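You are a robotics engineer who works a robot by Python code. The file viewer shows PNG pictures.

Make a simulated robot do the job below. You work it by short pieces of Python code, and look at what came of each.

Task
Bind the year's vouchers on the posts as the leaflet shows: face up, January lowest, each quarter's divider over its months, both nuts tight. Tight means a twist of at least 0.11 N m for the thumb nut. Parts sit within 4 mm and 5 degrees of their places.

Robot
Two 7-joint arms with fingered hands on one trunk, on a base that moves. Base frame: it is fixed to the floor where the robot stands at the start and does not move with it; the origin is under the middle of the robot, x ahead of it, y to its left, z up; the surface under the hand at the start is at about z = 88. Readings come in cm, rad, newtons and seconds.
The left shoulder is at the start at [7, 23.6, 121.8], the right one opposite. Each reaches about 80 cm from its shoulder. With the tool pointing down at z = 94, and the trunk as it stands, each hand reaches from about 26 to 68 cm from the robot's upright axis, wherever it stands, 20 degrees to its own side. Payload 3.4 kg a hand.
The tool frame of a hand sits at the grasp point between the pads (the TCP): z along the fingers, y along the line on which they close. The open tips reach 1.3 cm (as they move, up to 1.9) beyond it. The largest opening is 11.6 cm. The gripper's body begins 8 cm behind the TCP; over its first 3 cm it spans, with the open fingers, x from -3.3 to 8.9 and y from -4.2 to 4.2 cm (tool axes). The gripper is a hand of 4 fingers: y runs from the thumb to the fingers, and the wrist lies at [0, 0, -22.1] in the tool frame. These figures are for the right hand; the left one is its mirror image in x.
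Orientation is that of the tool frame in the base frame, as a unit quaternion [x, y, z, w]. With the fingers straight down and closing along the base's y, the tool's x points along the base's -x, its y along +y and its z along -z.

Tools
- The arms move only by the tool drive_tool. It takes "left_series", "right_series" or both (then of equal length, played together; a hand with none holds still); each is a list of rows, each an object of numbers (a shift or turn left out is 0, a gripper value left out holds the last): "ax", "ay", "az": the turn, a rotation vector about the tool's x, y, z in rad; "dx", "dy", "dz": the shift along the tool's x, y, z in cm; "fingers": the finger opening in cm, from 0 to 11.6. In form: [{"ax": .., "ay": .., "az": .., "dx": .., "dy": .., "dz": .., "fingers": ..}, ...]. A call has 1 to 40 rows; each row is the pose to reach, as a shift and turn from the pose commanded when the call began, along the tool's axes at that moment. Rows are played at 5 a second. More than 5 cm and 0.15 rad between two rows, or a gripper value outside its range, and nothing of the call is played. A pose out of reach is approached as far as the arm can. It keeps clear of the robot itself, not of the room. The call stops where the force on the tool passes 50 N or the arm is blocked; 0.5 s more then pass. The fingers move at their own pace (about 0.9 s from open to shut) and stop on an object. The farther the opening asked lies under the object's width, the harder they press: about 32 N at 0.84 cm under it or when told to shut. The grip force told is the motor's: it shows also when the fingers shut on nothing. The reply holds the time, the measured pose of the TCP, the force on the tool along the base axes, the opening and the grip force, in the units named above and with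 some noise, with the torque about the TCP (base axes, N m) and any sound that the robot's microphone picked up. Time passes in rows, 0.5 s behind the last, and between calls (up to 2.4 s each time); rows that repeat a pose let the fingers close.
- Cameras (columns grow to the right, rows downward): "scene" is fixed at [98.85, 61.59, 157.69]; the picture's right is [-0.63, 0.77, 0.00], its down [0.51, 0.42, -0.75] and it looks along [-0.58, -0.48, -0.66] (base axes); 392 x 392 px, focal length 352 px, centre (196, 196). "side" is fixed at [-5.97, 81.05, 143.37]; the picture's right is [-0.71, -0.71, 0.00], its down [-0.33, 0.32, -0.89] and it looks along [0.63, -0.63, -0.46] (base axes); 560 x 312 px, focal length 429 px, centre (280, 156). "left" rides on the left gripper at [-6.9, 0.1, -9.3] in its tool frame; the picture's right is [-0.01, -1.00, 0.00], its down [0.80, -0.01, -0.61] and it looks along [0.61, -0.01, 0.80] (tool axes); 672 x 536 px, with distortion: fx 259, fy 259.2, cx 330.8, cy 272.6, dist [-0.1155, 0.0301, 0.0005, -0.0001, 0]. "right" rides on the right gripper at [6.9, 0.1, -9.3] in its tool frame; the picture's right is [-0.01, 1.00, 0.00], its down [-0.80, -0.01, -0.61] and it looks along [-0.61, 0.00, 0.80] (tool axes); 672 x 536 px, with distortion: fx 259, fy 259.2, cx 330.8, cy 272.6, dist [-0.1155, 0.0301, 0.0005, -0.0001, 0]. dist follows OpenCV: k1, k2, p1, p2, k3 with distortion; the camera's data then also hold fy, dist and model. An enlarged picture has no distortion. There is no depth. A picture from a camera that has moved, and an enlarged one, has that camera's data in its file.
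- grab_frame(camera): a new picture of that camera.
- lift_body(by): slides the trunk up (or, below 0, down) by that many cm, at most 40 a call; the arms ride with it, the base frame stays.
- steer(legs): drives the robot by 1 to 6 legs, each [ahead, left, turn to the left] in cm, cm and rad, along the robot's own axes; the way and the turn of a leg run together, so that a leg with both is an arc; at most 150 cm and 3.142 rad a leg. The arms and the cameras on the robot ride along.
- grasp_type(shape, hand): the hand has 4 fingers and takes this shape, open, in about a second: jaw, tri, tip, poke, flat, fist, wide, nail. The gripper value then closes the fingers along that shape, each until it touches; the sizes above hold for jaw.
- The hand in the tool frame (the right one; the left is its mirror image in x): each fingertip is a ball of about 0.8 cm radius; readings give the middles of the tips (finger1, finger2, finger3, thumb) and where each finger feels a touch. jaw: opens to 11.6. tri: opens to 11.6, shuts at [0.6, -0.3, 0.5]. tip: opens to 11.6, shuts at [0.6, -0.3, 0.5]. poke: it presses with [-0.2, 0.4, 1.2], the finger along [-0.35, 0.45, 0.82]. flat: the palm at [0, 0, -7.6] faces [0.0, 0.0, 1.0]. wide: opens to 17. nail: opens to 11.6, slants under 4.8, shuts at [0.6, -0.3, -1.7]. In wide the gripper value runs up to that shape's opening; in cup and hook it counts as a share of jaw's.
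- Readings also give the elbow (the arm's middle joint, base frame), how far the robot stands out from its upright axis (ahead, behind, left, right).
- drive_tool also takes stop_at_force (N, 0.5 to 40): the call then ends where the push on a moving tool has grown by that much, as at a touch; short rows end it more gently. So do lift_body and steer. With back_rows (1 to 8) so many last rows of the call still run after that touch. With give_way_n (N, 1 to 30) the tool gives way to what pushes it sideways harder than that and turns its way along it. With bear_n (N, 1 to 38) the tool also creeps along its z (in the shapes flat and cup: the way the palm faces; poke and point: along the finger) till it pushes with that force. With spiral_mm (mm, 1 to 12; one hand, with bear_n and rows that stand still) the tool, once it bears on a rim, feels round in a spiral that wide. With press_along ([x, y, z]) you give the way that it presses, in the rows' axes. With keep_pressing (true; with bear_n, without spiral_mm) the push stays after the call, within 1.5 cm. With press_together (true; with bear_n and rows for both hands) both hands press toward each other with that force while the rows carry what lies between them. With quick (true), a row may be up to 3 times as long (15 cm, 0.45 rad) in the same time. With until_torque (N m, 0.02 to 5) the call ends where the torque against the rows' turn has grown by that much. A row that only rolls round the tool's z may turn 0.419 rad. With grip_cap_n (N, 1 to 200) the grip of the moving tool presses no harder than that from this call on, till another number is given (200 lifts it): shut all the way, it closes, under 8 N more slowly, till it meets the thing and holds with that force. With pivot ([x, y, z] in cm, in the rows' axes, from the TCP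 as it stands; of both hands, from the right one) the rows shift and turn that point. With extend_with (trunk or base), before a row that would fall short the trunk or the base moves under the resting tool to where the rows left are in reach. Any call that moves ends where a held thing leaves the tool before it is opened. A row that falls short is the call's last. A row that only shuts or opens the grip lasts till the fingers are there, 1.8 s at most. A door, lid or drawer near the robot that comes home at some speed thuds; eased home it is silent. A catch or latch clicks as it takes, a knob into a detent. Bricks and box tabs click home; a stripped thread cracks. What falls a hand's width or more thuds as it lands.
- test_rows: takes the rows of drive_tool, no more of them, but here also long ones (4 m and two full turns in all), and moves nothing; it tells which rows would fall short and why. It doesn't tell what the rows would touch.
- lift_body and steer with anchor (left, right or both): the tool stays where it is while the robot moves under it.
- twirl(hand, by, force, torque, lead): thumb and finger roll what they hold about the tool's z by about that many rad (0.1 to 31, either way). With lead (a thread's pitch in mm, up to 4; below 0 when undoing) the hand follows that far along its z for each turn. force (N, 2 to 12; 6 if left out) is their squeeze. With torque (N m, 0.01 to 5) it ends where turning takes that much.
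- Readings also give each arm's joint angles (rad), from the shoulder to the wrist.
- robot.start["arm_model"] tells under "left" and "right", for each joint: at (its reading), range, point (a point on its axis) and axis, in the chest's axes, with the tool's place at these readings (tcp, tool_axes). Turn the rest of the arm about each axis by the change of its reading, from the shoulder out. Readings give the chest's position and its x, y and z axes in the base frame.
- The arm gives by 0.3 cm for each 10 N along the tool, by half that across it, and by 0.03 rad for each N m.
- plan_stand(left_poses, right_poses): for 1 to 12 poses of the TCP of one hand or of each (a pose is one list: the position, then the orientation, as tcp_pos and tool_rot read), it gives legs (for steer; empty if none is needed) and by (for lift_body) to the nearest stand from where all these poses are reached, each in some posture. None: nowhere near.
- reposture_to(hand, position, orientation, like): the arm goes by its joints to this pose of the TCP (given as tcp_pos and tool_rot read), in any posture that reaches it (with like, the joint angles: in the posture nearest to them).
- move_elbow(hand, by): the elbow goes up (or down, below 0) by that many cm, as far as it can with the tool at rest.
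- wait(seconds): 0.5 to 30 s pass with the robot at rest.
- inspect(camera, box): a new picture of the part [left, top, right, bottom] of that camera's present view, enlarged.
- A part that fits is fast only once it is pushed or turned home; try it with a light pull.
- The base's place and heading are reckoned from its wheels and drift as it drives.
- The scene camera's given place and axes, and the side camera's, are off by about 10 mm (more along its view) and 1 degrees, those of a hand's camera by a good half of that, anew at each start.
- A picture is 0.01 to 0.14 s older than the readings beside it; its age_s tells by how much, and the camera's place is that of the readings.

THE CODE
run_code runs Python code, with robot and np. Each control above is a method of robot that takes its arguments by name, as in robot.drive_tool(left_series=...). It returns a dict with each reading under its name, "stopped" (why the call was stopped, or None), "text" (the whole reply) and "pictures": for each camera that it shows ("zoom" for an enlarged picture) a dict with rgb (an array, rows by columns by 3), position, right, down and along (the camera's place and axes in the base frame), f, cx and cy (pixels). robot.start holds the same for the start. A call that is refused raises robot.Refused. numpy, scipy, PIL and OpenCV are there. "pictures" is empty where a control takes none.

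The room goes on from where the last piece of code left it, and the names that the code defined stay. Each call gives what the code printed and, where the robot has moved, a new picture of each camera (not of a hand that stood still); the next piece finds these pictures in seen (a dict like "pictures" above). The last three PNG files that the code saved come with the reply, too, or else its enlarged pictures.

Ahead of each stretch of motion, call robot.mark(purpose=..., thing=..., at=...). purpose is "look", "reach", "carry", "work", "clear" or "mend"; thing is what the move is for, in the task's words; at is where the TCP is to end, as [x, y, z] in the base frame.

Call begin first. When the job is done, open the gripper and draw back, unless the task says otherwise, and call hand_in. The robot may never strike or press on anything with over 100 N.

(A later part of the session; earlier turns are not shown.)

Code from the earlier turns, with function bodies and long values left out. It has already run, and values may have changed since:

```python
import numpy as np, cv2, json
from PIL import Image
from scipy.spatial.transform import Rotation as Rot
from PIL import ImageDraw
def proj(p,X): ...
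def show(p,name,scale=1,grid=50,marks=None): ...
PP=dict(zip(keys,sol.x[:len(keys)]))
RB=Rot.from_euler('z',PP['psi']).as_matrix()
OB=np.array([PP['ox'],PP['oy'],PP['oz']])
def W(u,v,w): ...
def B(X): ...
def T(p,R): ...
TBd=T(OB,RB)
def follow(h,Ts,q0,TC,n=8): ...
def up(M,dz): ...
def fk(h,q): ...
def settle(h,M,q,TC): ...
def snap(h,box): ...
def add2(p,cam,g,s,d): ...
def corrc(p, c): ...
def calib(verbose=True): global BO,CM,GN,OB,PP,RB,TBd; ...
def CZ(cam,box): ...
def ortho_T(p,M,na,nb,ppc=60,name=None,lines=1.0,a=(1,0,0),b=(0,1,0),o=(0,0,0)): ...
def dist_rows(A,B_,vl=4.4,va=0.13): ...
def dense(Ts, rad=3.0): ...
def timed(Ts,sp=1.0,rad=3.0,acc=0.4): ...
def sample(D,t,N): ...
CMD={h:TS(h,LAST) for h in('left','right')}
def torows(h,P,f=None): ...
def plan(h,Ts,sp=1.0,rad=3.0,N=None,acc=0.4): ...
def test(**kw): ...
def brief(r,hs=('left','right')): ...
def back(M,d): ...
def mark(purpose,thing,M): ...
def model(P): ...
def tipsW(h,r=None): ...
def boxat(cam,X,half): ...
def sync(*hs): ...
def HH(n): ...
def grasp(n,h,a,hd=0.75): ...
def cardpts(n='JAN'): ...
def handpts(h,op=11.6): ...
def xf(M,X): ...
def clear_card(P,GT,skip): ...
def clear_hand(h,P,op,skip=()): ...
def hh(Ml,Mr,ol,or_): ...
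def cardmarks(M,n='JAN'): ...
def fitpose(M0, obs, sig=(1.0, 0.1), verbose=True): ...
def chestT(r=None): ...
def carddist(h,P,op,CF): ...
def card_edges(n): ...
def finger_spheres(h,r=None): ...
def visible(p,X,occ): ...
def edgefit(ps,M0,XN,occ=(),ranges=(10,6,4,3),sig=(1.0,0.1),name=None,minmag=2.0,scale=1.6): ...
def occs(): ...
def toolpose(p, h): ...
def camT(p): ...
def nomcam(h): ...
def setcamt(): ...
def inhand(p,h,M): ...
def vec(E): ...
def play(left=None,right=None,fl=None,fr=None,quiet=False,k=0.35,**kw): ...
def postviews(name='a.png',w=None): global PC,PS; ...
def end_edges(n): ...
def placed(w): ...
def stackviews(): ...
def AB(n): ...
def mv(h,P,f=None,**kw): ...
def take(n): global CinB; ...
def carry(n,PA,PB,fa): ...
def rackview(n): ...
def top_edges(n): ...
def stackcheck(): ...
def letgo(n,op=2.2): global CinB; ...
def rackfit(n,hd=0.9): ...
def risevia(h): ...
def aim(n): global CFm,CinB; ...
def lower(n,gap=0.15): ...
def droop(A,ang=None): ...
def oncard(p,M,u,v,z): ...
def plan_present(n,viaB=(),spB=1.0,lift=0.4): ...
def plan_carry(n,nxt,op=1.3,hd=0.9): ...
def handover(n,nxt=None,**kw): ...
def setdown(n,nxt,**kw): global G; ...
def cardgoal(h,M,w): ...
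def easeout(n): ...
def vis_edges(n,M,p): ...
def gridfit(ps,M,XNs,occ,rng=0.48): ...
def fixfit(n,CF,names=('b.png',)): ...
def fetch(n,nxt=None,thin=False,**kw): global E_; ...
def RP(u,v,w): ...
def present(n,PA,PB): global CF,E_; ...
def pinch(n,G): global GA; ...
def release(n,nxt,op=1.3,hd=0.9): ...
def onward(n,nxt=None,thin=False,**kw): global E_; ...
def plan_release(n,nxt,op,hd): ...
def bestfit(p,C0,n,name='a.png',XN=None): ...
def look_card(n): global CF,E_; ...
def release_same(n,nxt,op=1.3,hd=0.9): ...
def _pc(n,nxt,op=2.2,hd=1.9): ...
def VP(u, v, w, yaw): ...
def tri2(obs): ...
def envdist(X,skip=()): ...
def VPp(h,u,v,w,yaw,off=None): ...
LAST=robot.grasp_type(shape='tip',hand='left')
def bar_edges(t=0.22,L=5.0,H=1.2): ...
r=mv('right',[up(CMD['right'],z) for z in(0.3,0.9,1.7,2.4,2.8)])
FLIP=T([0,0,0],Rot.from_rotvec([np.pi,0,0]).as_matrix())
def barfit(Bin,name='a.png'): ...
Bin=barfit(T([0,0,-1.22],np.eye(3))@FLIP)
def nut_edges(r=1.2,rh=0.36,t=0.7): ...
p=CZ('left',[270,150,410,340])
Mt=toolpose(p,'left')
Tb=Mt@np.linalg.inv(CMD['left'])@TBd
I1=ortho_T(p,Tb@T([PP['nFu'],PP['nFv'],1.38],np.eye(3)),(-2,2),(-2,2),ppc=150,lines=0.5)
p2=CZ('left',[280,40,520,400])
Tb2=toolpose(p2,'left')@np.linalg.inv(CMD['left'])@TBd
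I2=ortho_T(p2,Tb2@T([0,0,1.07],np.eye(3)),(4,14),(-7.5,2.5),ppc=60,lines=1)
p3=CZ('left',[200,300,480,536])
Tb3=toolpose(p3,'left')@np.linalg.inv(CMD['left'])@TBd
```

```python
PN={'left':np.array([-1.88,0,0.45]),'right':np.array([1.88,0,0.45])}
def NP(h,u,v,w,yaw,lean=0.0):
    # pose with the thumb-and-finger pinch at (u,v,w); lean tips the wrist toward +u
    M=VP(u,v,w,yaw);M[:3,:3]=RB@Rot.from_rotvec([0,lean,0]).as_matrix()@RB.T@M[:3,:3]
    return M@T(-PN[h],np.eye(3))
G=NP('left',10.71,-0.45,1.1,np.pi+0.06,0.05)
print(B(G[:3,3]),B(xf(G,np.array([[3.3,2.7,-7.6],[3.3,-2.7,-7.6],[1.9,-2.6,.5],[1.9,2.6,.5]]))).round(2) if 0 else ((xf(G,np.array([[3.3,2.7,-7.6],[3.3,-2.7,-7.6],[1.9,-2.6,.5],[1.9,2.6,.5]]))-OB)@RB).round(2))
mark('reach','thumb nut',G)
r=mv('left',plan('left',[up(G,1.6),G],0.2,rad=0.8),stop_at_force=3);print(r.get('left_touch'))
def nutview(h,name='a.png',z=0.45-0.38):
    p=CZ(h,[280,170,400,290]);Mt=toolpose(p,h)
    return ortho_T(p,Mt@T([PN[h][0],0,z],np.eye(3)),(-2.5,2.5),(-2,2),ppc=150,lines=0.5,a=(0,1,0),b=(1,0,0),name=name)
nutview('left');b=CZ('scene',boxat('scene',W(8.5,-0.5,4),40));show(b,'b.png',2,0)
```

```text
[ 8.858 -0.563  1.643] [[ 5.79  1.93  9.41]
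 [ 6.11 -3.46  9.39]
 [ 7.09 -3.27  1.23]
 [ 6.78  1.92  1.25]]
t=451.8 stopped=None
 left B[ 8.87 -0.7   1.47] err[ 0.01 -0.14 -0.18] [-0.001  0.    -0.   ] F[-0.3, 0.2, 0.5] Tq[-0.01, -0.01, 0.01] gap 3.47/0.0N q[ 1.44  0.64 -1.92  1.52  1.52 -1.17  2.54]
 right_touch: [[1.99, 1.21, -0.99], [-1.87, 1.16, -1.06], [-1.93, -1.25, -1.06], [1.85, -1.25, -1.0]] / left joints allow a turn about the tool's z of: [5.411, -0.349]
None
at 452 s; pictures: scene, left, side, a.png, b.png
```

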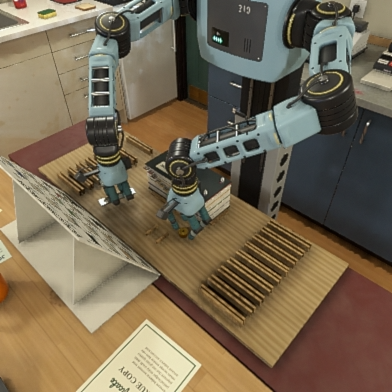

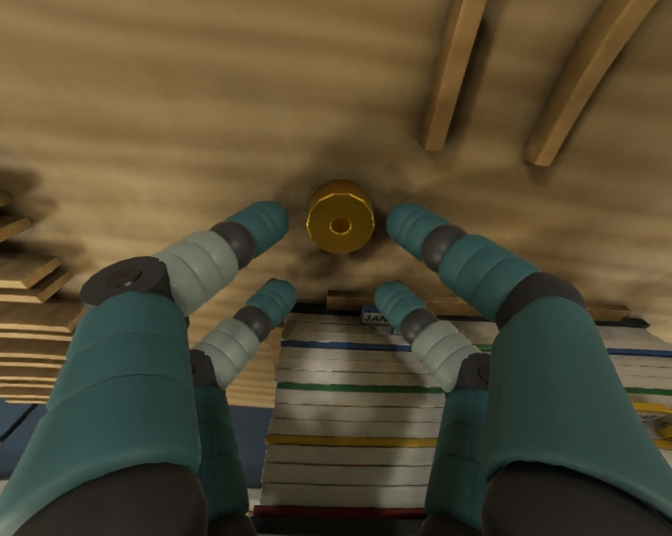

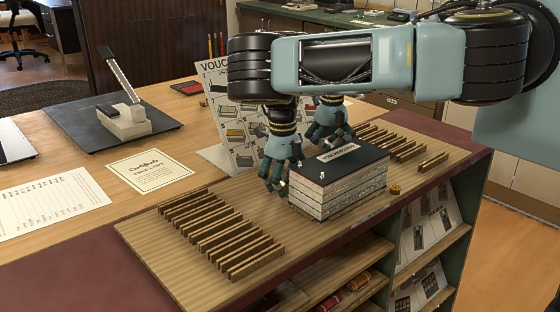

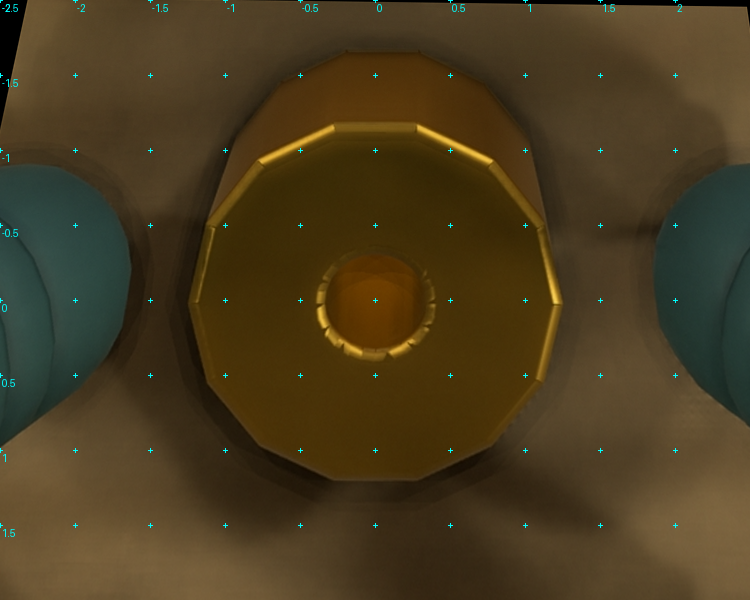

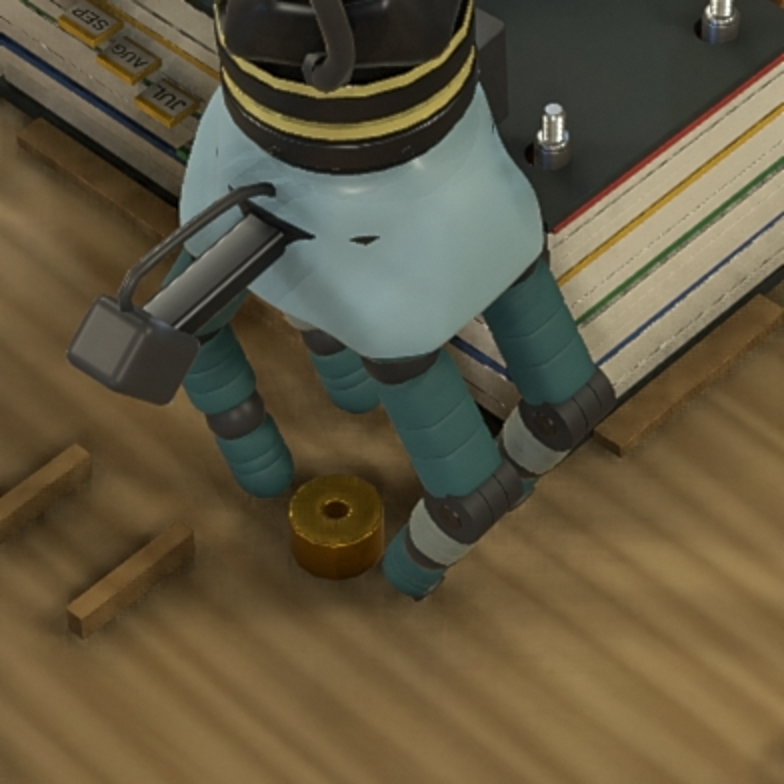

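```python
r=mv('left',[CMD['left']]*3,1.7);print(r.get('left_touch'),r['left_fingertips'],r['left_finger_force'])
nutview('left')
assert r['left_touch'][0] is not None and r['left_touch'][3] is not None
mark('carry','thumb nut',NP('left',3.3,0,11.8,np.pi))
r=mv('left',plan('left',[T(RB@[0.5,0,2.2],np.eye(3))@CMD['left']],0.15));print(r.get('left_touch'),r['left_fingertips'],r['left_finger_force'])
nutview('left','b.png')
```

```text
t=453.6 stopped=None
 left B[ 8.9  -0.71  1.54] err[ 0.04 -0.1  -0.04] [-0.003 -0.    -0.   ] F[0.5, -0.1, -1.0] Tq[0.02, -0.02, 0.02] gap 1.74/2.7N q[ 1.44  0.63 -1.92  1.52  1.52 -1.17  2.54]
 left_touch: [[-1.76, 1.32, 0.47], -, -, [-1.76, -1.16, 0.55]] / right_touch: [[1.83, 1.24, -1.0], [-1.84, 1.24, -1.06], [-1.92, -1.25, -0.99], [1.78, -1.21, -1.06]] / left joints allow a turn about the tool's z of: [5.411, -0.349]
[[-1.76, 1.32, 0.47], None, None, [-1.76, -1.16, 0.55]] [[-1.95, 1.91, 0.56], [1.89, 0.83, 0.2], [1.94, -0.83, 0.19], [-1.94, -1.79, 0.57]] 2.7
t=454.9 stopped=None
 left B[ 9.37 -0.58  3.71] err[-0.    0.06 -0.06] [-0.002 -0.002 -0.   ] F[0.0, 0.6, -0.5] Tq[0.0, -0.02, 0.01] gap 1.88/2.9N q[ 1.48  0.65 -1.9   1.54  1.54 -1.21  2.53]
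 left_touch: [[-1.69, 1.3, 0.54], -, -, [-1.69, -1.24, 0.53]] / right_touch: [[1.89, 1.18, -0.9], [-1.9, 1.17, -1.0], [-1.96, -1.2, -0.95], [1.83, -1.22, -0.97]] / left joints allow a turn about the tool's z of: [5.411, -0.349]
[[-1.69, 1.3, 0.54], None, None, [-1.69, -1.24, 0.53]] [[-1.95, 1.91, 0.56], [1.9, 1.18, 0.22], [1.86, -1.23, 0.32], [-1.94, -1.79, 0.57]] 2.9
at 455 s; pictures: scene, left, side, a.png, b.png
```

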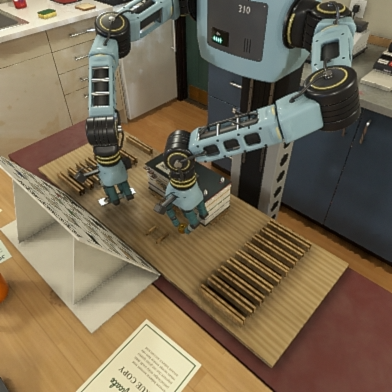

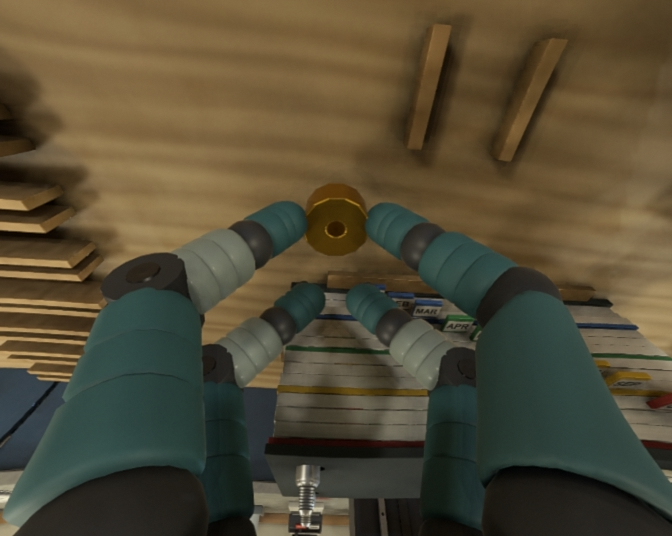

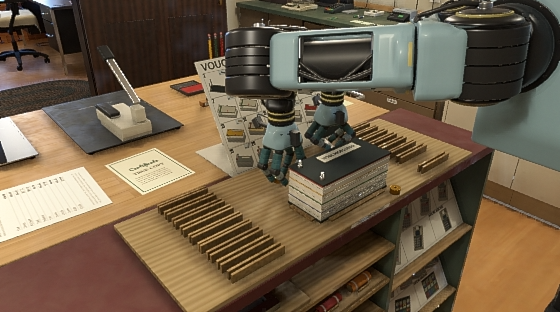

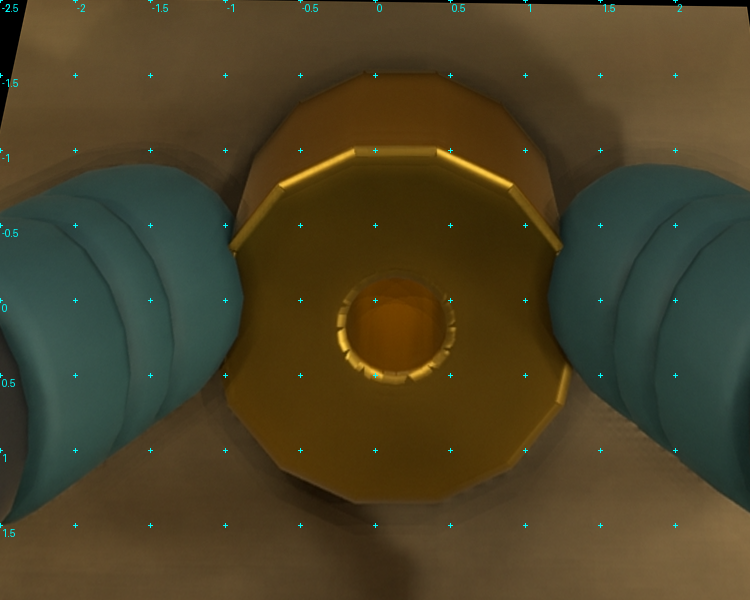

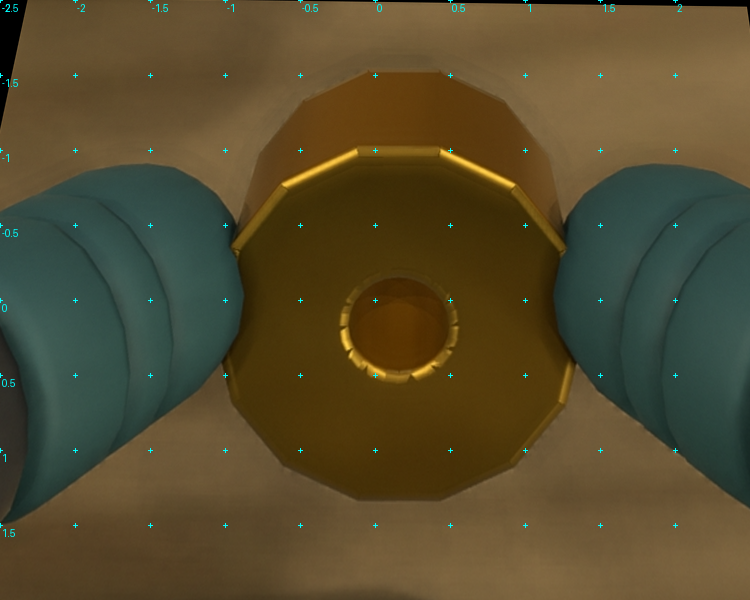

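```python
r=mv('left',[CMD['left']]*3,0.8,grip_cap_n=12);print(r.get('left_touch'),r['left_fingertips'],r['left_finger_force'])
nutview('left','b.png')
```

```text
t=455.7 stopped=None
 left B[ 9.36 -0.58  3.71] err[-0.01  0.05 -0.04] [-0.001  0.001 -0.   ] F[-0.5, 0.5, -1.2] Tq[-0.03, -0.02, 0.01] gap 1.63/5.5N q[ 1.48  0.65 -1.9   1.54  1.54 -1.21  2.53]
 left_touch: [[-1.71, 1.2, 0.59], -, -, [-1.7, -1.05, 0.45]] / right_touch: [[1.95, 1.3, -0.99], [-1.88, 1.21, -1.05], [-1.88, -1.13, -0.97], [1.87, -1.16, -0.97]] / left joints allow a turn about the tool's z of: [5.411, -0.349]
[[-1.71, 1.2, 0.59], None, None, [-1.7, -1.05, 0.45]] [[-1.95, 1.91, 0.56], [1.89, 0.88, 0.18], [1.88, -0.79, 0.2], [-1.92, -1.76, 0.51]] 5.5
at 456 s; pictures: scene, side, b.png
```

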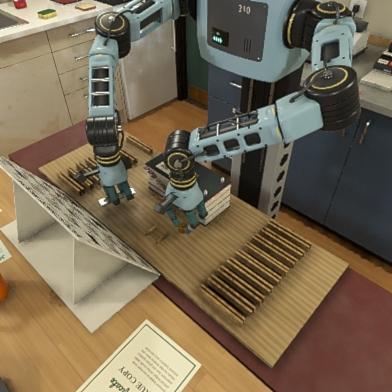

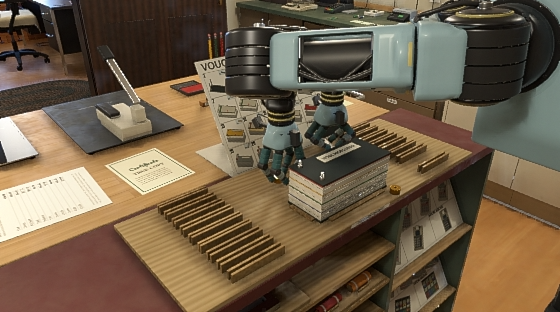

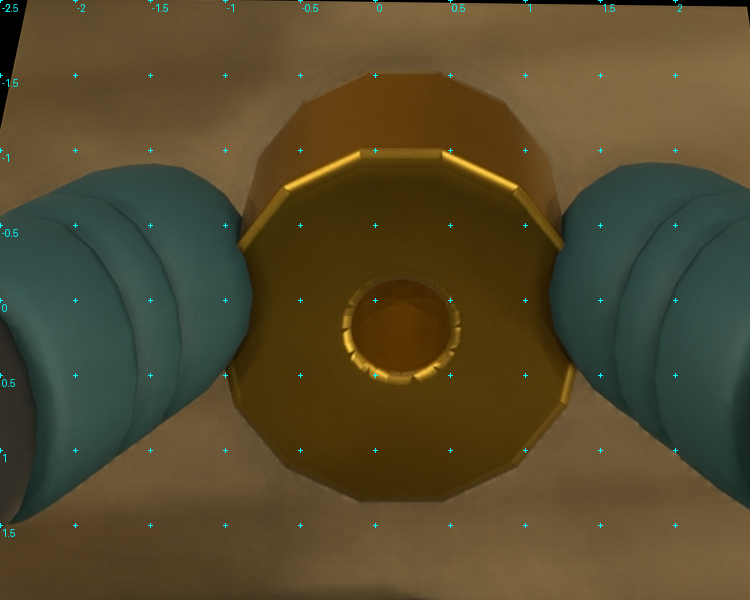

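```python
LW=NP('left',5.5,16,14,np.pi,0.05)
PL=plan('left',[NP('left',12,3,12,np.pi+0.03,0.05),LW],0.6,rad=4,acc=0.3)
BT=lambda w:TBd@T([0,0,w],np.eye(3))
GT=np.linalg.inv(T(Bin[:3,3],FLIP[:3,:3]))
tg=BT(12.1)@GT;a=CMD['right'].copy();a[2,3]=OB[2]+13
PR=plan('right',[a,up(tg,2.2),tg],[0.6,0.6,0.4],rad=[0,3,1.5,0],acc=0.3)
N=max(len(PR),len(PL));PR+=[PR[-1]]*(N-len(PR));PL+=[PL[-1]]*(N-len(PL))
bp=np.array([(x,y,-.25) for x in np.linspace(-5,5,11) for y in(-1.2,0,1.2)])
print(N,clear_hand('left',PL,2).round(1),np.array([envdist(xf(M@Bin,bp)).min() for M in PR]).round(1),np.array([hh(l,r_,2.2,9) for l,r_ in zip(PL,PR)]).round(1))
tt=test(left=PL,right=PR);print(tt);assert tt.startswith('every')
mark('carry','steel bar',BT(9.5)@GT)
r=play(left=PL,right=PR);assert not r['stopped']
Bin=barfit(Bin)
postviews();C0=CMD['right']@Bin;print(vec(np.linalg.inv(TBd)@C0))
show(PS,'b.png',1.8,0);show(PC,'c.png',1.8,0)
```

```text
17 [ 0.7  0.9  1.4  2.1  2.7  3.9  5.7  7.8  9.9 11.4 12.  12.  12.  12.  12.  12.  12. ] [3.9 3.9 3.9 4.3 5.5 5.4 4.8 4.6 4.6 4.6 4.7 4.7 4.3 2.9 2.6 1.3 0.5] [10.  10.7 11.5 12.7 14.1 14.4 14.5 14.6 14.7 14.4 13.1 11.   8.9  7.   5.   4.7  5.1]
every row is in reach
left fingertips at the last pose, as now bent (base frame): [[51.8, 39.9, 103.5], [48.0, 39.1, 104.0], [47.9, 37.4, 104.0], [51.6, 36.3, 103.5]]
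right fingertips at the last pose, as now bent (base frame): [[47.1, 20.8, 102.1], [43.3, 21.1, 102.1], [43.5, 24.1, 102.1], [47.3, 23.8, 102.1]]
t=459.7 stopped=None
 left B[ 3.62 15.9  14.64] err[-0.03 -0.1   0.09] [0.    0.    0.001] F[-1.0, 0.0, -1.0] Tq[-0.02, 0.03, 0.05] gap 1.65/11.7N q[ 1.65  1.26 -1.8   1.88  1.57 -1.46  2.19]
 right B[ 0.13  0.02 10.82] err[ 0.12  0.01 -0.15] [-0.002  0.002 -0.009] F[-0.1, 0.9, -0.9] Tq[0.0, 0.01, 0.02] gap 1.52/8.6N q[ 1.55 -0.4  -1.85  1.   -1.44  1.33 -0.18]
 left_touch: [[-1.75, 1.31, 0.49], -, -, [-1.74, -1.08, 0.39]] / right_touch: [[1.77, 1.09, -1.02], [-2.0, 1.15, -1.11], [-1.81, -1.15, -1.01], [1.85, -1.2, -1.01]] / left joints allow a turn about the tool's z of: [5.061, -0.698] / right joints allow a turn about the tool's z of: [3.142, -2.793]
edgefit [-0.011 -0.001 -0.104 -0.024  0.017 -0.   ] n 128 inl 99 med 0.28
bar in tool [-0.026  0.015 -1.031] [-0.002 -0.022  0.005]
[ 0.029  0.004 11.945 -0.003  0.023 -0.008]
at 460 s; pictures: scene, right, left, side, a.png, b.png, c.png
```

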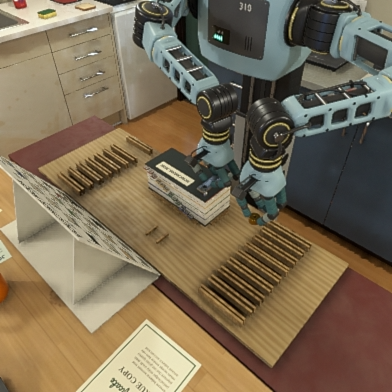

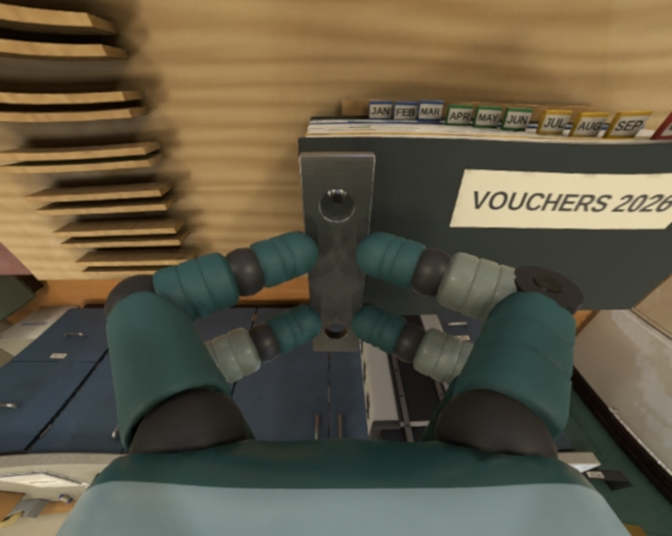

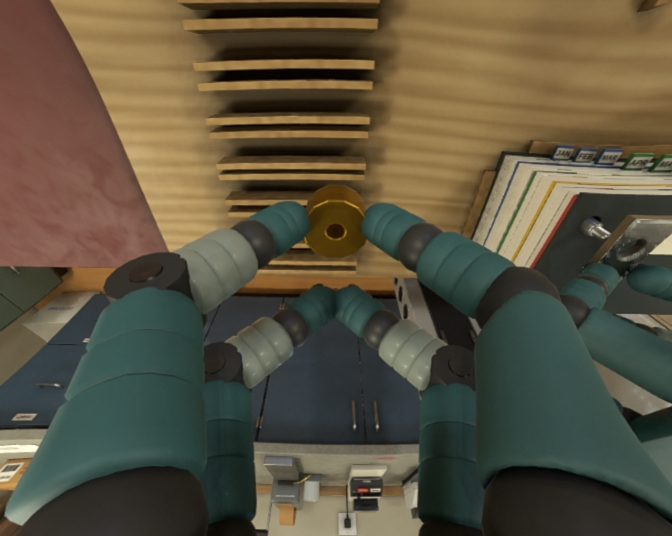

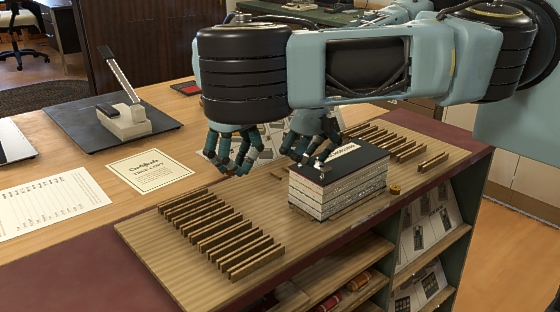

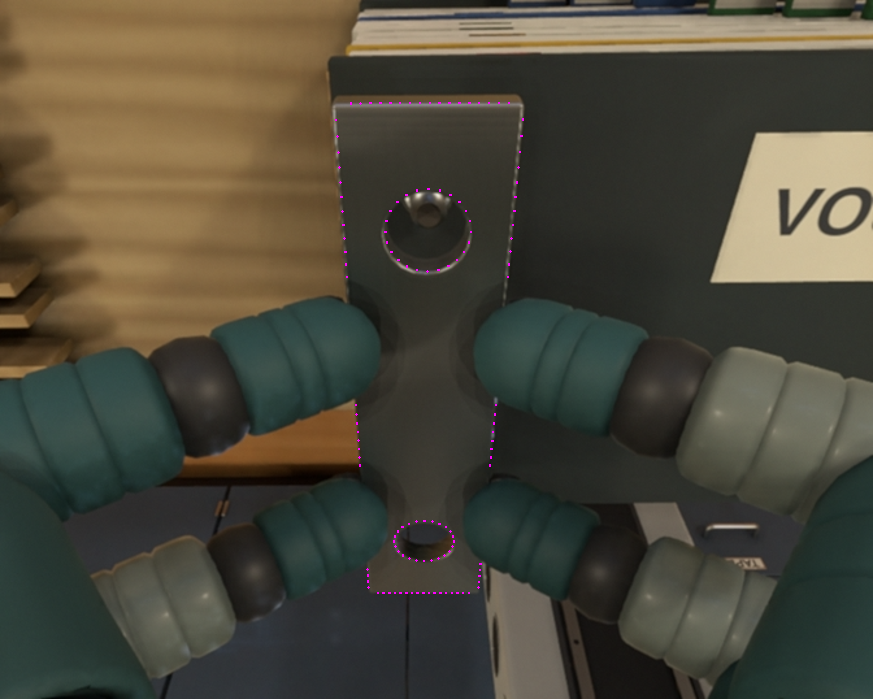

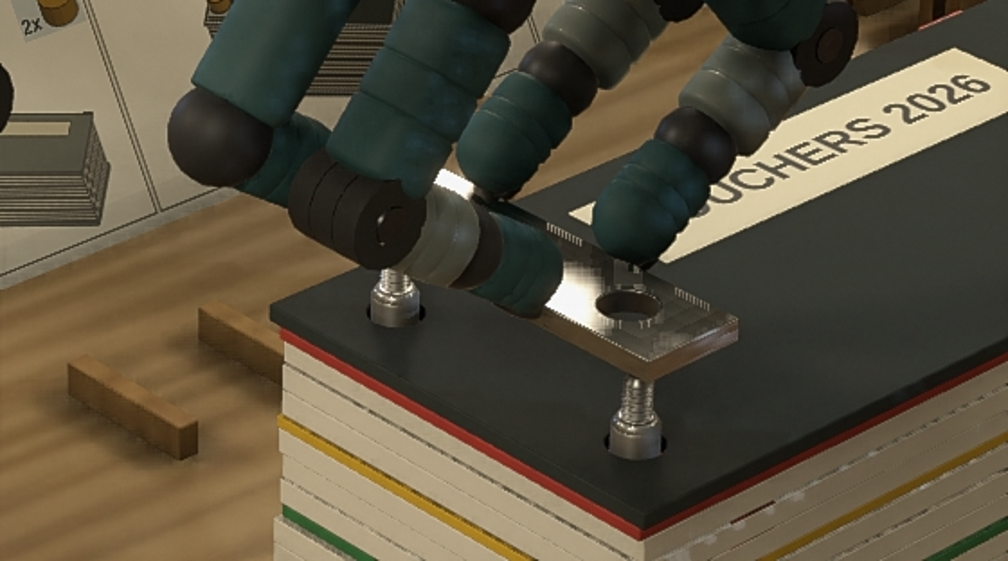

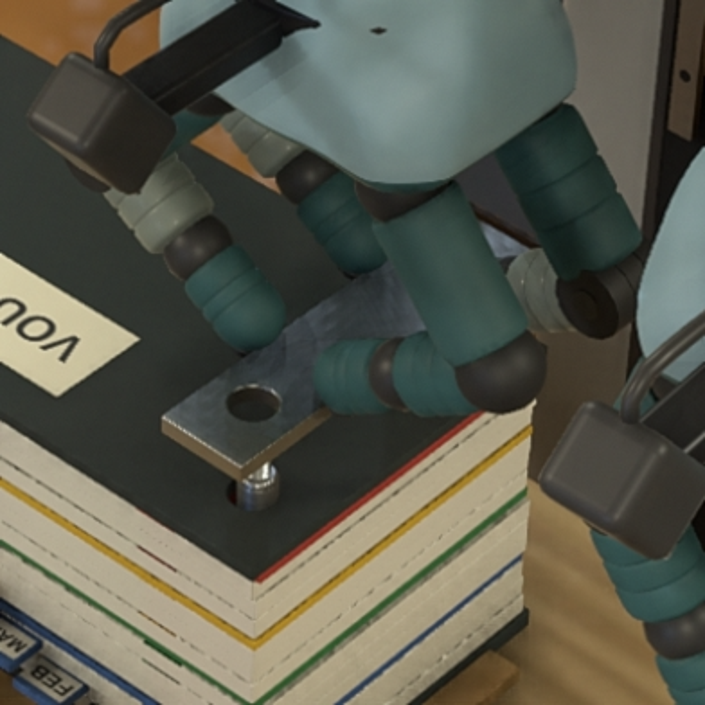

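```python
def nail_occ(Mt):
    S=[]
    for x in(-1.9,1.9):
        for sy in(-1,1):
            for t in np.linspace(0,1,10): S.append((x,sy*(1.55+4.3*t),-1.9-2.6*t,0.95+0.4*t))
            for t in np.linspace(0,1,6): S.append((x,sy*(5.85-3.1*t),-4.5-3.2*t,1.35))
    S=np.array(S);return [(xf(Mt,S[:,:3]),S[:,3])]
def bar_sil(p,M,t=0.22):
    X,N=bar_edges(t);X=list(X);N=list(N);o=xf(np.linalg.inv(M),p['position'][None])[0]
    for s in np.arange(-4.8,4.81,0.2): X.append((s,np.sign(o[1])*1.2,-t));N.append((0,1,0))
    for s in np.arange(-1,1.01,0.125): X.append((np.sign(o[0])*5,s,-t));N.append((1,0,0))
    return np.array(X),np.array(N,float)
C0=CMD['right']@T([-0.02,0.015,-1.08],FLIP[:3,:3]@Rot.from_rotvec([0,0.01,-0.004]).as_matrix())
oc=nail_occ(CMD['right'])
M=gridfit([PS,PC],C0,[bar_sil(PS,C0),bar_sil(PC,C0)],oc)
M2=edgefit([PS,PC],M,bar_edges(),oc,ranges=(3,2,2),sig=(0.1,0.02))
ims=[]
for p,s in((PS,1.6),(PC,1.3)):
    im=Image.fromarray(p['rgb']);im=im.resize((int(im.width*s),int(im.height*s)),Image.BICUBIC);d=ImageDraw.Draw(im)
    Xw=xf(M2,bar_sil(p,M2)[0]);Xw=Xw[visible(p,Xw,oc)]
    for u,v in proj(p,Xw)*s: d.point([(u-.5,v-.5)],fill=(255,0,255))
    for u,v in proj(p,np.array([W(-3.3,0,10.83),W(3.3,0,10.83)]))*s: d.ellipse([u-2,v-2,u+2,v+2],outline=(0,255,0))
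    ims.append(im)
I=Image.new('RGB',(ims[0].width+ims[1].width,max(i.height for i in ims)));I.paste(ims[0],(0,0));I.paste(ims[1],(ims[0].width,0));I.save('b.png')
for m in(C0,M,M2):
    Mb=np.linalg.inv(TBd)@m;print(xf(Mb,np.array([[-3.3,0,0],[3.3,0,0]])).round(3).tolist(),vec(Mb)[3:])
p=CZ('right',[290,140,390,240]);Mt=toolpose(p,'right');Tb=Mt@np.linalg.inv(CMD['right'])@TBd
zb=B(C0[:3,3])[2]+0.22
I1=ortho_T(p,Tb@T([3.3,0,10.83],np.eye(3)),(-1,1),(-1,1),ppc=250,lines=0.2);I2=ortho_T(p,Tb@T([3.3,0,zb],np.eye(3)),(-1,1),(-1,1),ppc=250,lines=0.2)
Image.fromarray(np.hstack([np.array(I1),np.array(I2)])).save('c.png')
```

```text
gridfit [ 0.18   0.015 -0.09 ] score 1.517 single best [np.float64(0.75), np.float64(0.809)] median 0.699
edgefit [ 0.018  0.024  0.031  0.007  0.001 -0.013] n 157 inl 119 med 0.26
[[-3.265, 0.027, 12.029], [3.335, -0.019, 11.959]] [-0.001  0.011 -0.007]
[[-3.085, 0.042, 11.939], [3.515, -0.004, 11.869]] [-0.001  0.011 -0.007]
[[-3.065, 0.109, 11.975], [3.533, -0.024, 11.896]] [ 0.006  0.012 -0.02 ]
at 460 s; pictures: b.png, c.png
```

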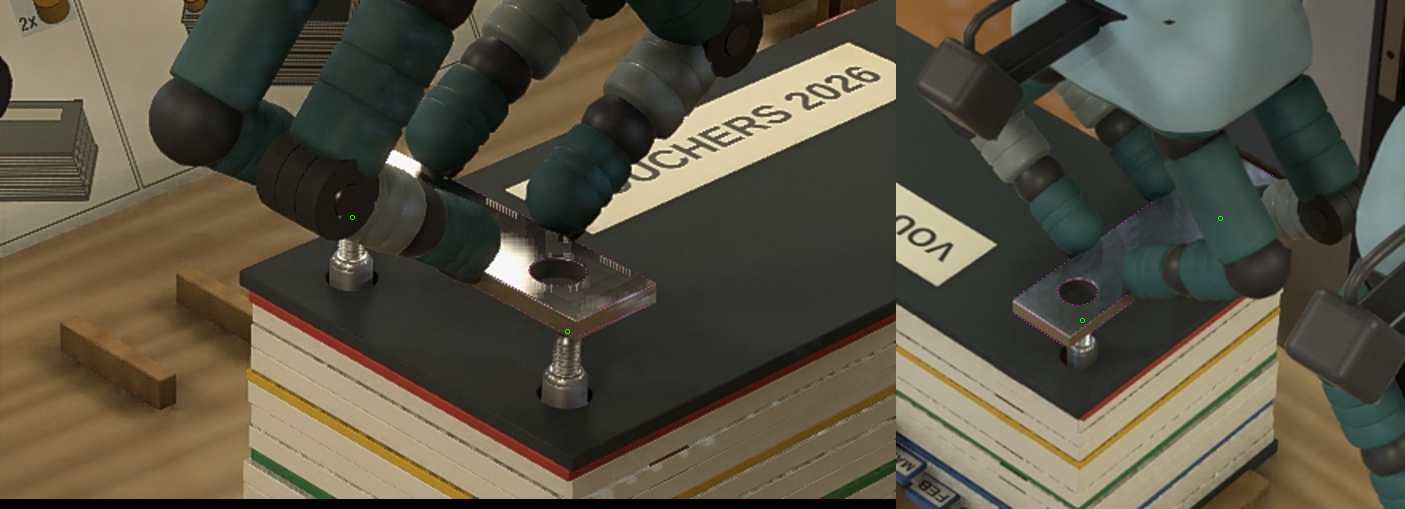

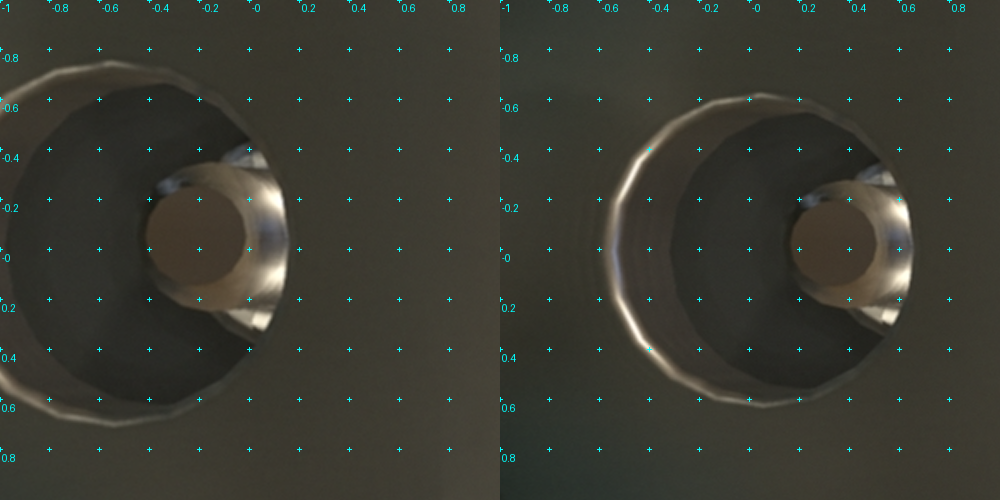

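```python
Mcur=TBd@T([0.24,0.04,11.93],Rot.from_rotvec([0,0.008,-0.013]).as_matrix())
goal=lambda w:BT(w)@np.linalg.inv(Mcur)@CMD['right']
P=plan('right',[goal(11.5),goal(9.4)],0.1,rad=0.2);tt=test(right=P);print(len(P),tt);assert tt.startswith('every')
r=mv('right',P,stop_at_force=3);print(r.get('right_touch'))
Bin=barfit(Bin);postviews();show(PS,'b.png',1.8,0);show(PC,'c.png',1.8,0)
```

```text
6 every row is in reach
right fingertips at the last pose, as now bent (base frame): [[46.9, 20.8, 99.7], [43.1, 21.0, 99.6], [43.3, 24.0, 99.6], [47.0, 23.8, 99.6]]
t=461.5 stopped=None
 right B[-0.06  0.22  8.49] err[0.11 0.24 0.11] [-0.001 -0.003  0.002] F[-0.2, 0.0, 0.7] Tq[0.04, 0.06, 0.0] gap 1.52/8.1N q[ 1.49 -0.4  -1.87  0.99 -1.5   1.31 -0.19]
 left_touch: [[-1.68, 1.31, 0.46], -, -, [-1.72, -1.16, 0.43]] / right_touch: [[1.66, 1.17, -0.98], [-2.03, 1.17, -1.1], [-1.82, -1.24, -1.0], [1.87, -1.2, -1.04]] / right joints allow a turn about the tool's z of: [3.142, -2.793]
[[1.66, 1.17, -0.98], [-2.03, 1.17, -1.1], [-1.82, -1.24, -1.0], [1.87, -1.2, -1.04]]
edgefit [ 0.042  0.01   0.115 -0.012 -0.013  0.005] n 128 inl 101 med 0.3
bar in tool [ 0.019  0.005 -1.144] [-0.014 -0.009 -0.   ]
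at 462 s; pictures: scene, right, side, a.png, b.png, c.png
```

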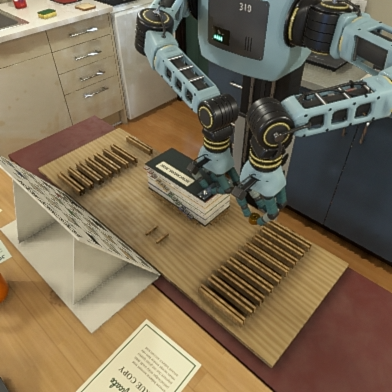

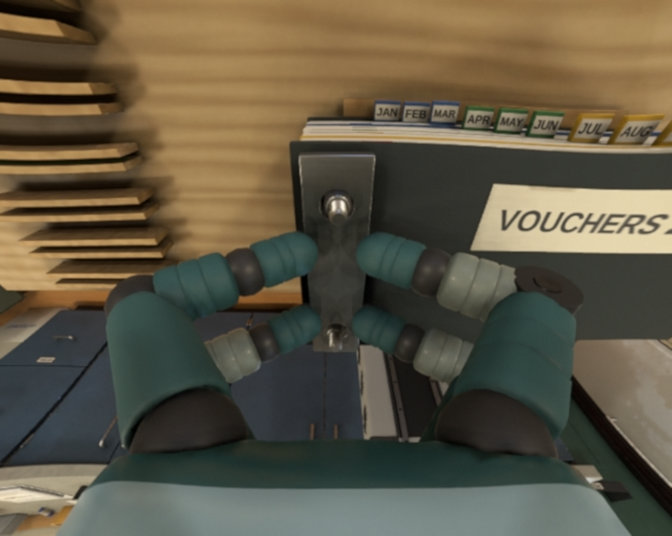

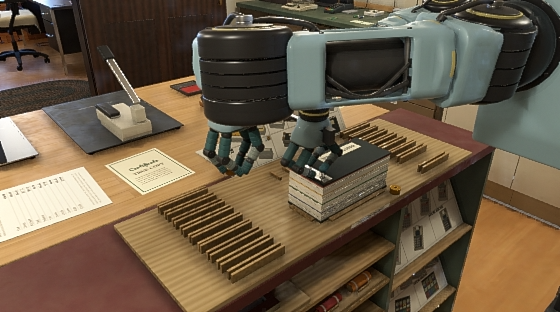

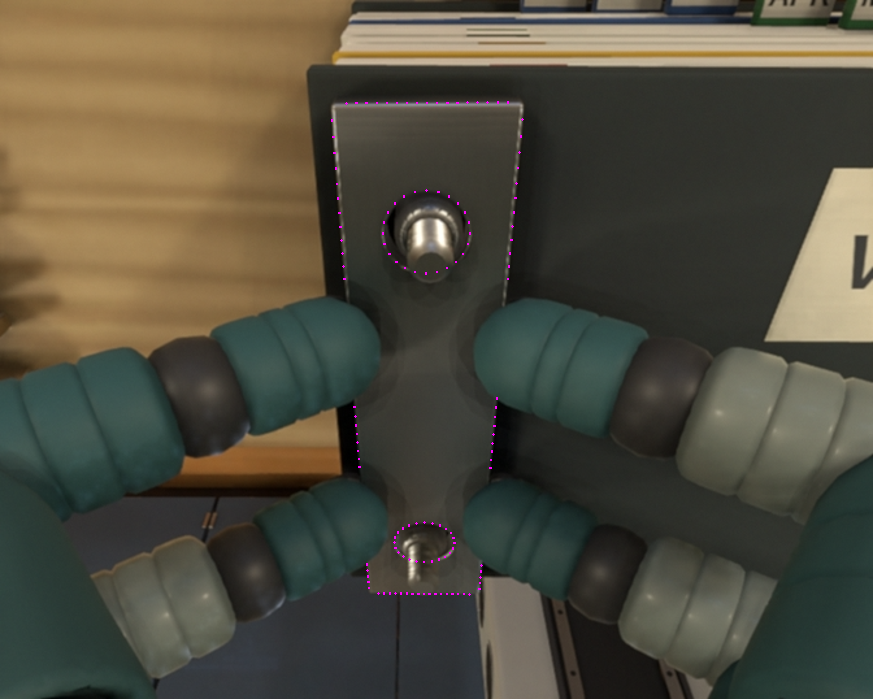

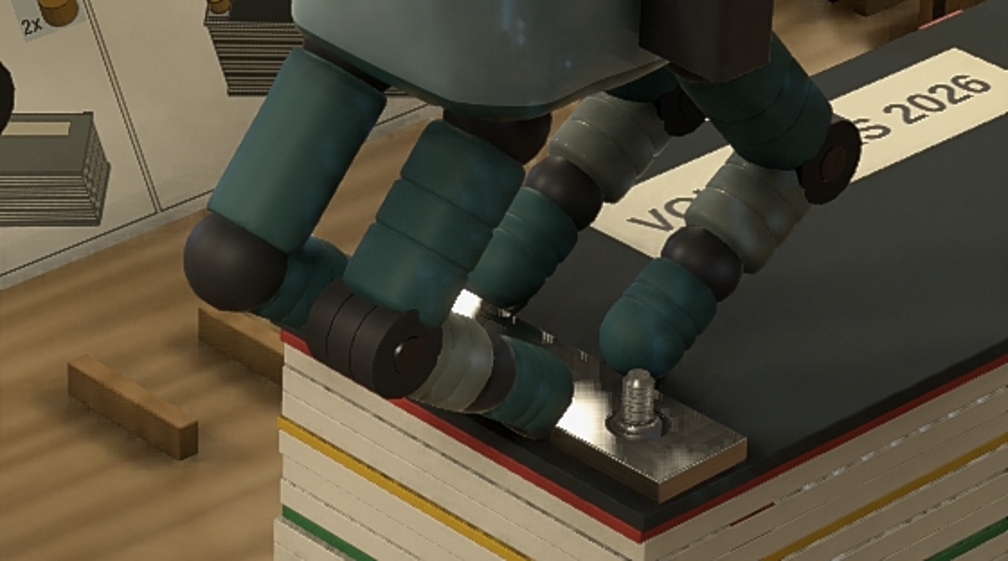

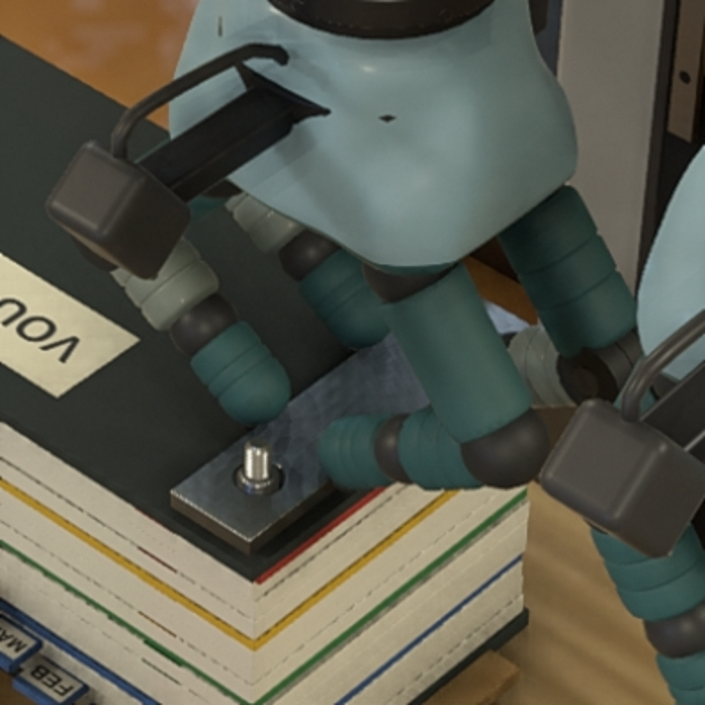

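```python
def tst(h,P):
    # test from the present pose along the given via poses
    return test(**{h:P})
GN=NP('left',-7.88,-20.13,1.05,np.pi,-0.05)
TCc=T(LAST['chest position'],np.array(LAST['chest axes']).T)
for nm,TC_ in(('rows',chestT()),('cols',TCc)):
    p_,R_,_,_=fk('left',LAST['left_joint angles']);print(nm,xf(TC_,p_[None])[0],LAST['left_tcp_pos'])
for h,M in(('left',GN),('left',NP('left',-3.3,0,11,np.pi)),('right',NP('right',-7.88,-20.13,1.05,0,-0.05)),('right',NP('right',-3.3,0,11,0)),('right',NP('right',-3.3,0,11,-np.pi/2))):
    q,e=settle(h,M,LAST[h+'_joint angles'],TCc);print(h,B(M[:3,3]).round(1),q.round(2),round(e,4), 'elbow',B(xf(TCc,fk(h,q)[2][3][None])[0]).round(0))
print(tst('left',[NP('left',-9,10,18,np.pi),NP('left',-12,-10,18,np.pi),up(GN,12),GN]))
```

```text
rows [ 45.023  43.758 104.654] [49.83, 37.96, 104.14]
cols [ 49.469  37.861 104.301] [49.83, 37.96, 104.14]
left [ -9.8 -20.1   1.4] [-0.14 -0.23 -0.73  1.91 -0.31 -1.91  2.18] 0.0 elbow [-34.  -3.  15.]
left [-5.2  0.  11.5] [ 0.94  1.02 -1.19  2.29  1.22 -1.65  2.77] 0.0 elbow [-19.  27.  32.]
right [ -9.8 -20.1   1.4] [ 1.3   0.36 -1.93  2.03 -2.07  1.3   0.22] 0.0 elbow [ -8. -49.  33.]
right [-5.2  0.  11.5] [ 1.51 -0.35 -1.77  1.22 -1.56  1.38 -0.  ] 0.0 elbow [ -8. -30.  39.]
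right [-3.3  1.9 11.5] [ 1.45 -0.4  -1.72  1.02 -1.61  1.43  1.46] 0.0449 elbow [ -9. -28.  38.]
left hand would fall short: row 1, 2, 3, 4 (row 1: joint 4 at its end (1 is at the shoulder); short by 1.4 cm and 0.0 rad; another posture of the arm reaches the last pose; with extend_with the robot looks for a place from which the rows are in reach)
left fingertips at the last pose, as now bent (base frame): [[36.1, 4.6, 90.5], [32.2, 3.7, 90.7], [32.2, 2.5, 90.7], [35.9, 1.2, 90.5]]
at 462 s; pictures: scene, side
```

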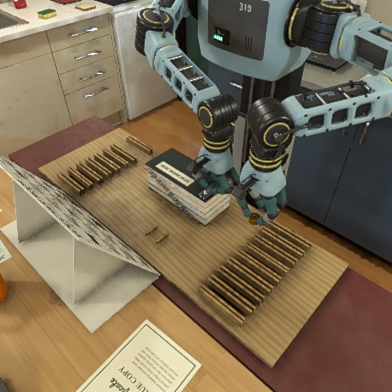

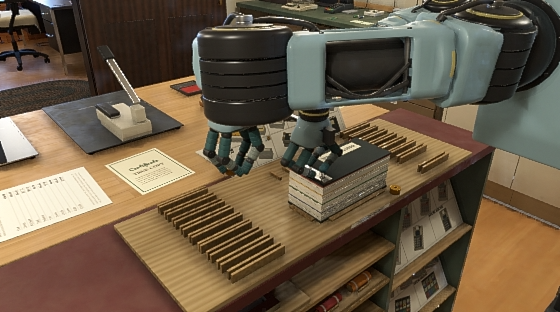

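```python
chestT=lambda r=None:T((r or LAST)['chest position'],np.array((r or LAST)['chest axes']).T)
path=[NP('left',3.3,0,14,np.pi),NP('left',-8.5,-20.13,14,np.pi,-0.05),GN,NP('left',-8.5,-20.13,13,np.pi,-0.05),NP('left',-3.3,0,13,np.pi),NP('left',-3.3,0,10.5,np.pi)]
print(tst('left',path))
Q,e,m=follow('left',[CMD['left']]+path,LAST['left_joint angles'],chestT(),n=4);print(Q[3::4].round(2),e)
rot=[NP('left',-3.3,0,10.7,y) for y in np.arange(np.pi,-2.3,-0.9)]
print(tst('left',path[:1]+rot))
rot=[NP('left',3.3,0,10.7,y) for y in np.arange(np.pi,-2.3,-0.9)]
print(tst('left',path[:1]+rot))
```

```text
left hand would fall short: row 1, 2, 3, 4, 5, 6 (row 1: the arm would meet the other arm; short by 7.0 cm and 0.035 rad; the last pose is in reach with the trunk moved by -25.0 cm; with extend_with the robot looks for a place from which the rows are in reach)
left fingertips at the last pose, as now bent (base frame): [[42.0, 24.4, 99.9], [38.1, 23.5, 100.3], [38.1, 22.3, 100.3], [41.8, 21.0, 100.0]]
[[ 1.27  0.93 -1.38  2.05  1.38 -1.6   2.67]
 [ 0.75  0.13 -1.15  2.11  0.83 -2.01  3.  ]
 [ 0.19  0.06 -0.97  1.91  0.16 -1.94  2.6 ]
 [-0.19 -0.4  -0.77  2.11 -0.7  -2.01  1.86]
 [ 0.09 -0.4  -0.06  2.33 -0.82 -2.01  1.07]
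 [ 0.01 -0.4  -0.04  2.3  -0.67 -2.01  1.17]] 0.3143958539469326
left hand would fall short: row 1, 2, 3, 4, 5, 6, 7, 8 (row 1: the arm would meet the other arm; short by 7.0 cm and 0.035 rad; the last pose is in reach with the trunk moved by -25.0 cm; with extend_with the robot looks for a place from which the rows are in reach)
left fingertips at the last pose, as now bent (base frame): [[40.6, 23.9, 100.1], [38.8, 20.3, 100.5], [39.7, 19.4, 100.5], [43.1, 21.5, 100.2]]
left hand would fall short: row 1, 2, 3, 4, 5, 6, 7, 8 (row 1: the arm would meet the other arm; short by 7.0 cm and 0.035 rad; the last pose is in reach with the trunk moved by -25.0 cm; with extend_with the robot looks for a place from which the rows are in reach)
left fingertips at the last pose, as now bent (base frame): [[47.2, 23.4, 100.1], [45.4, 19.8, 100.5], [46.3, 19.0, 100.5], [49.6, 21.1, 100.2]]
at 462 s; pictures: scene, side
```

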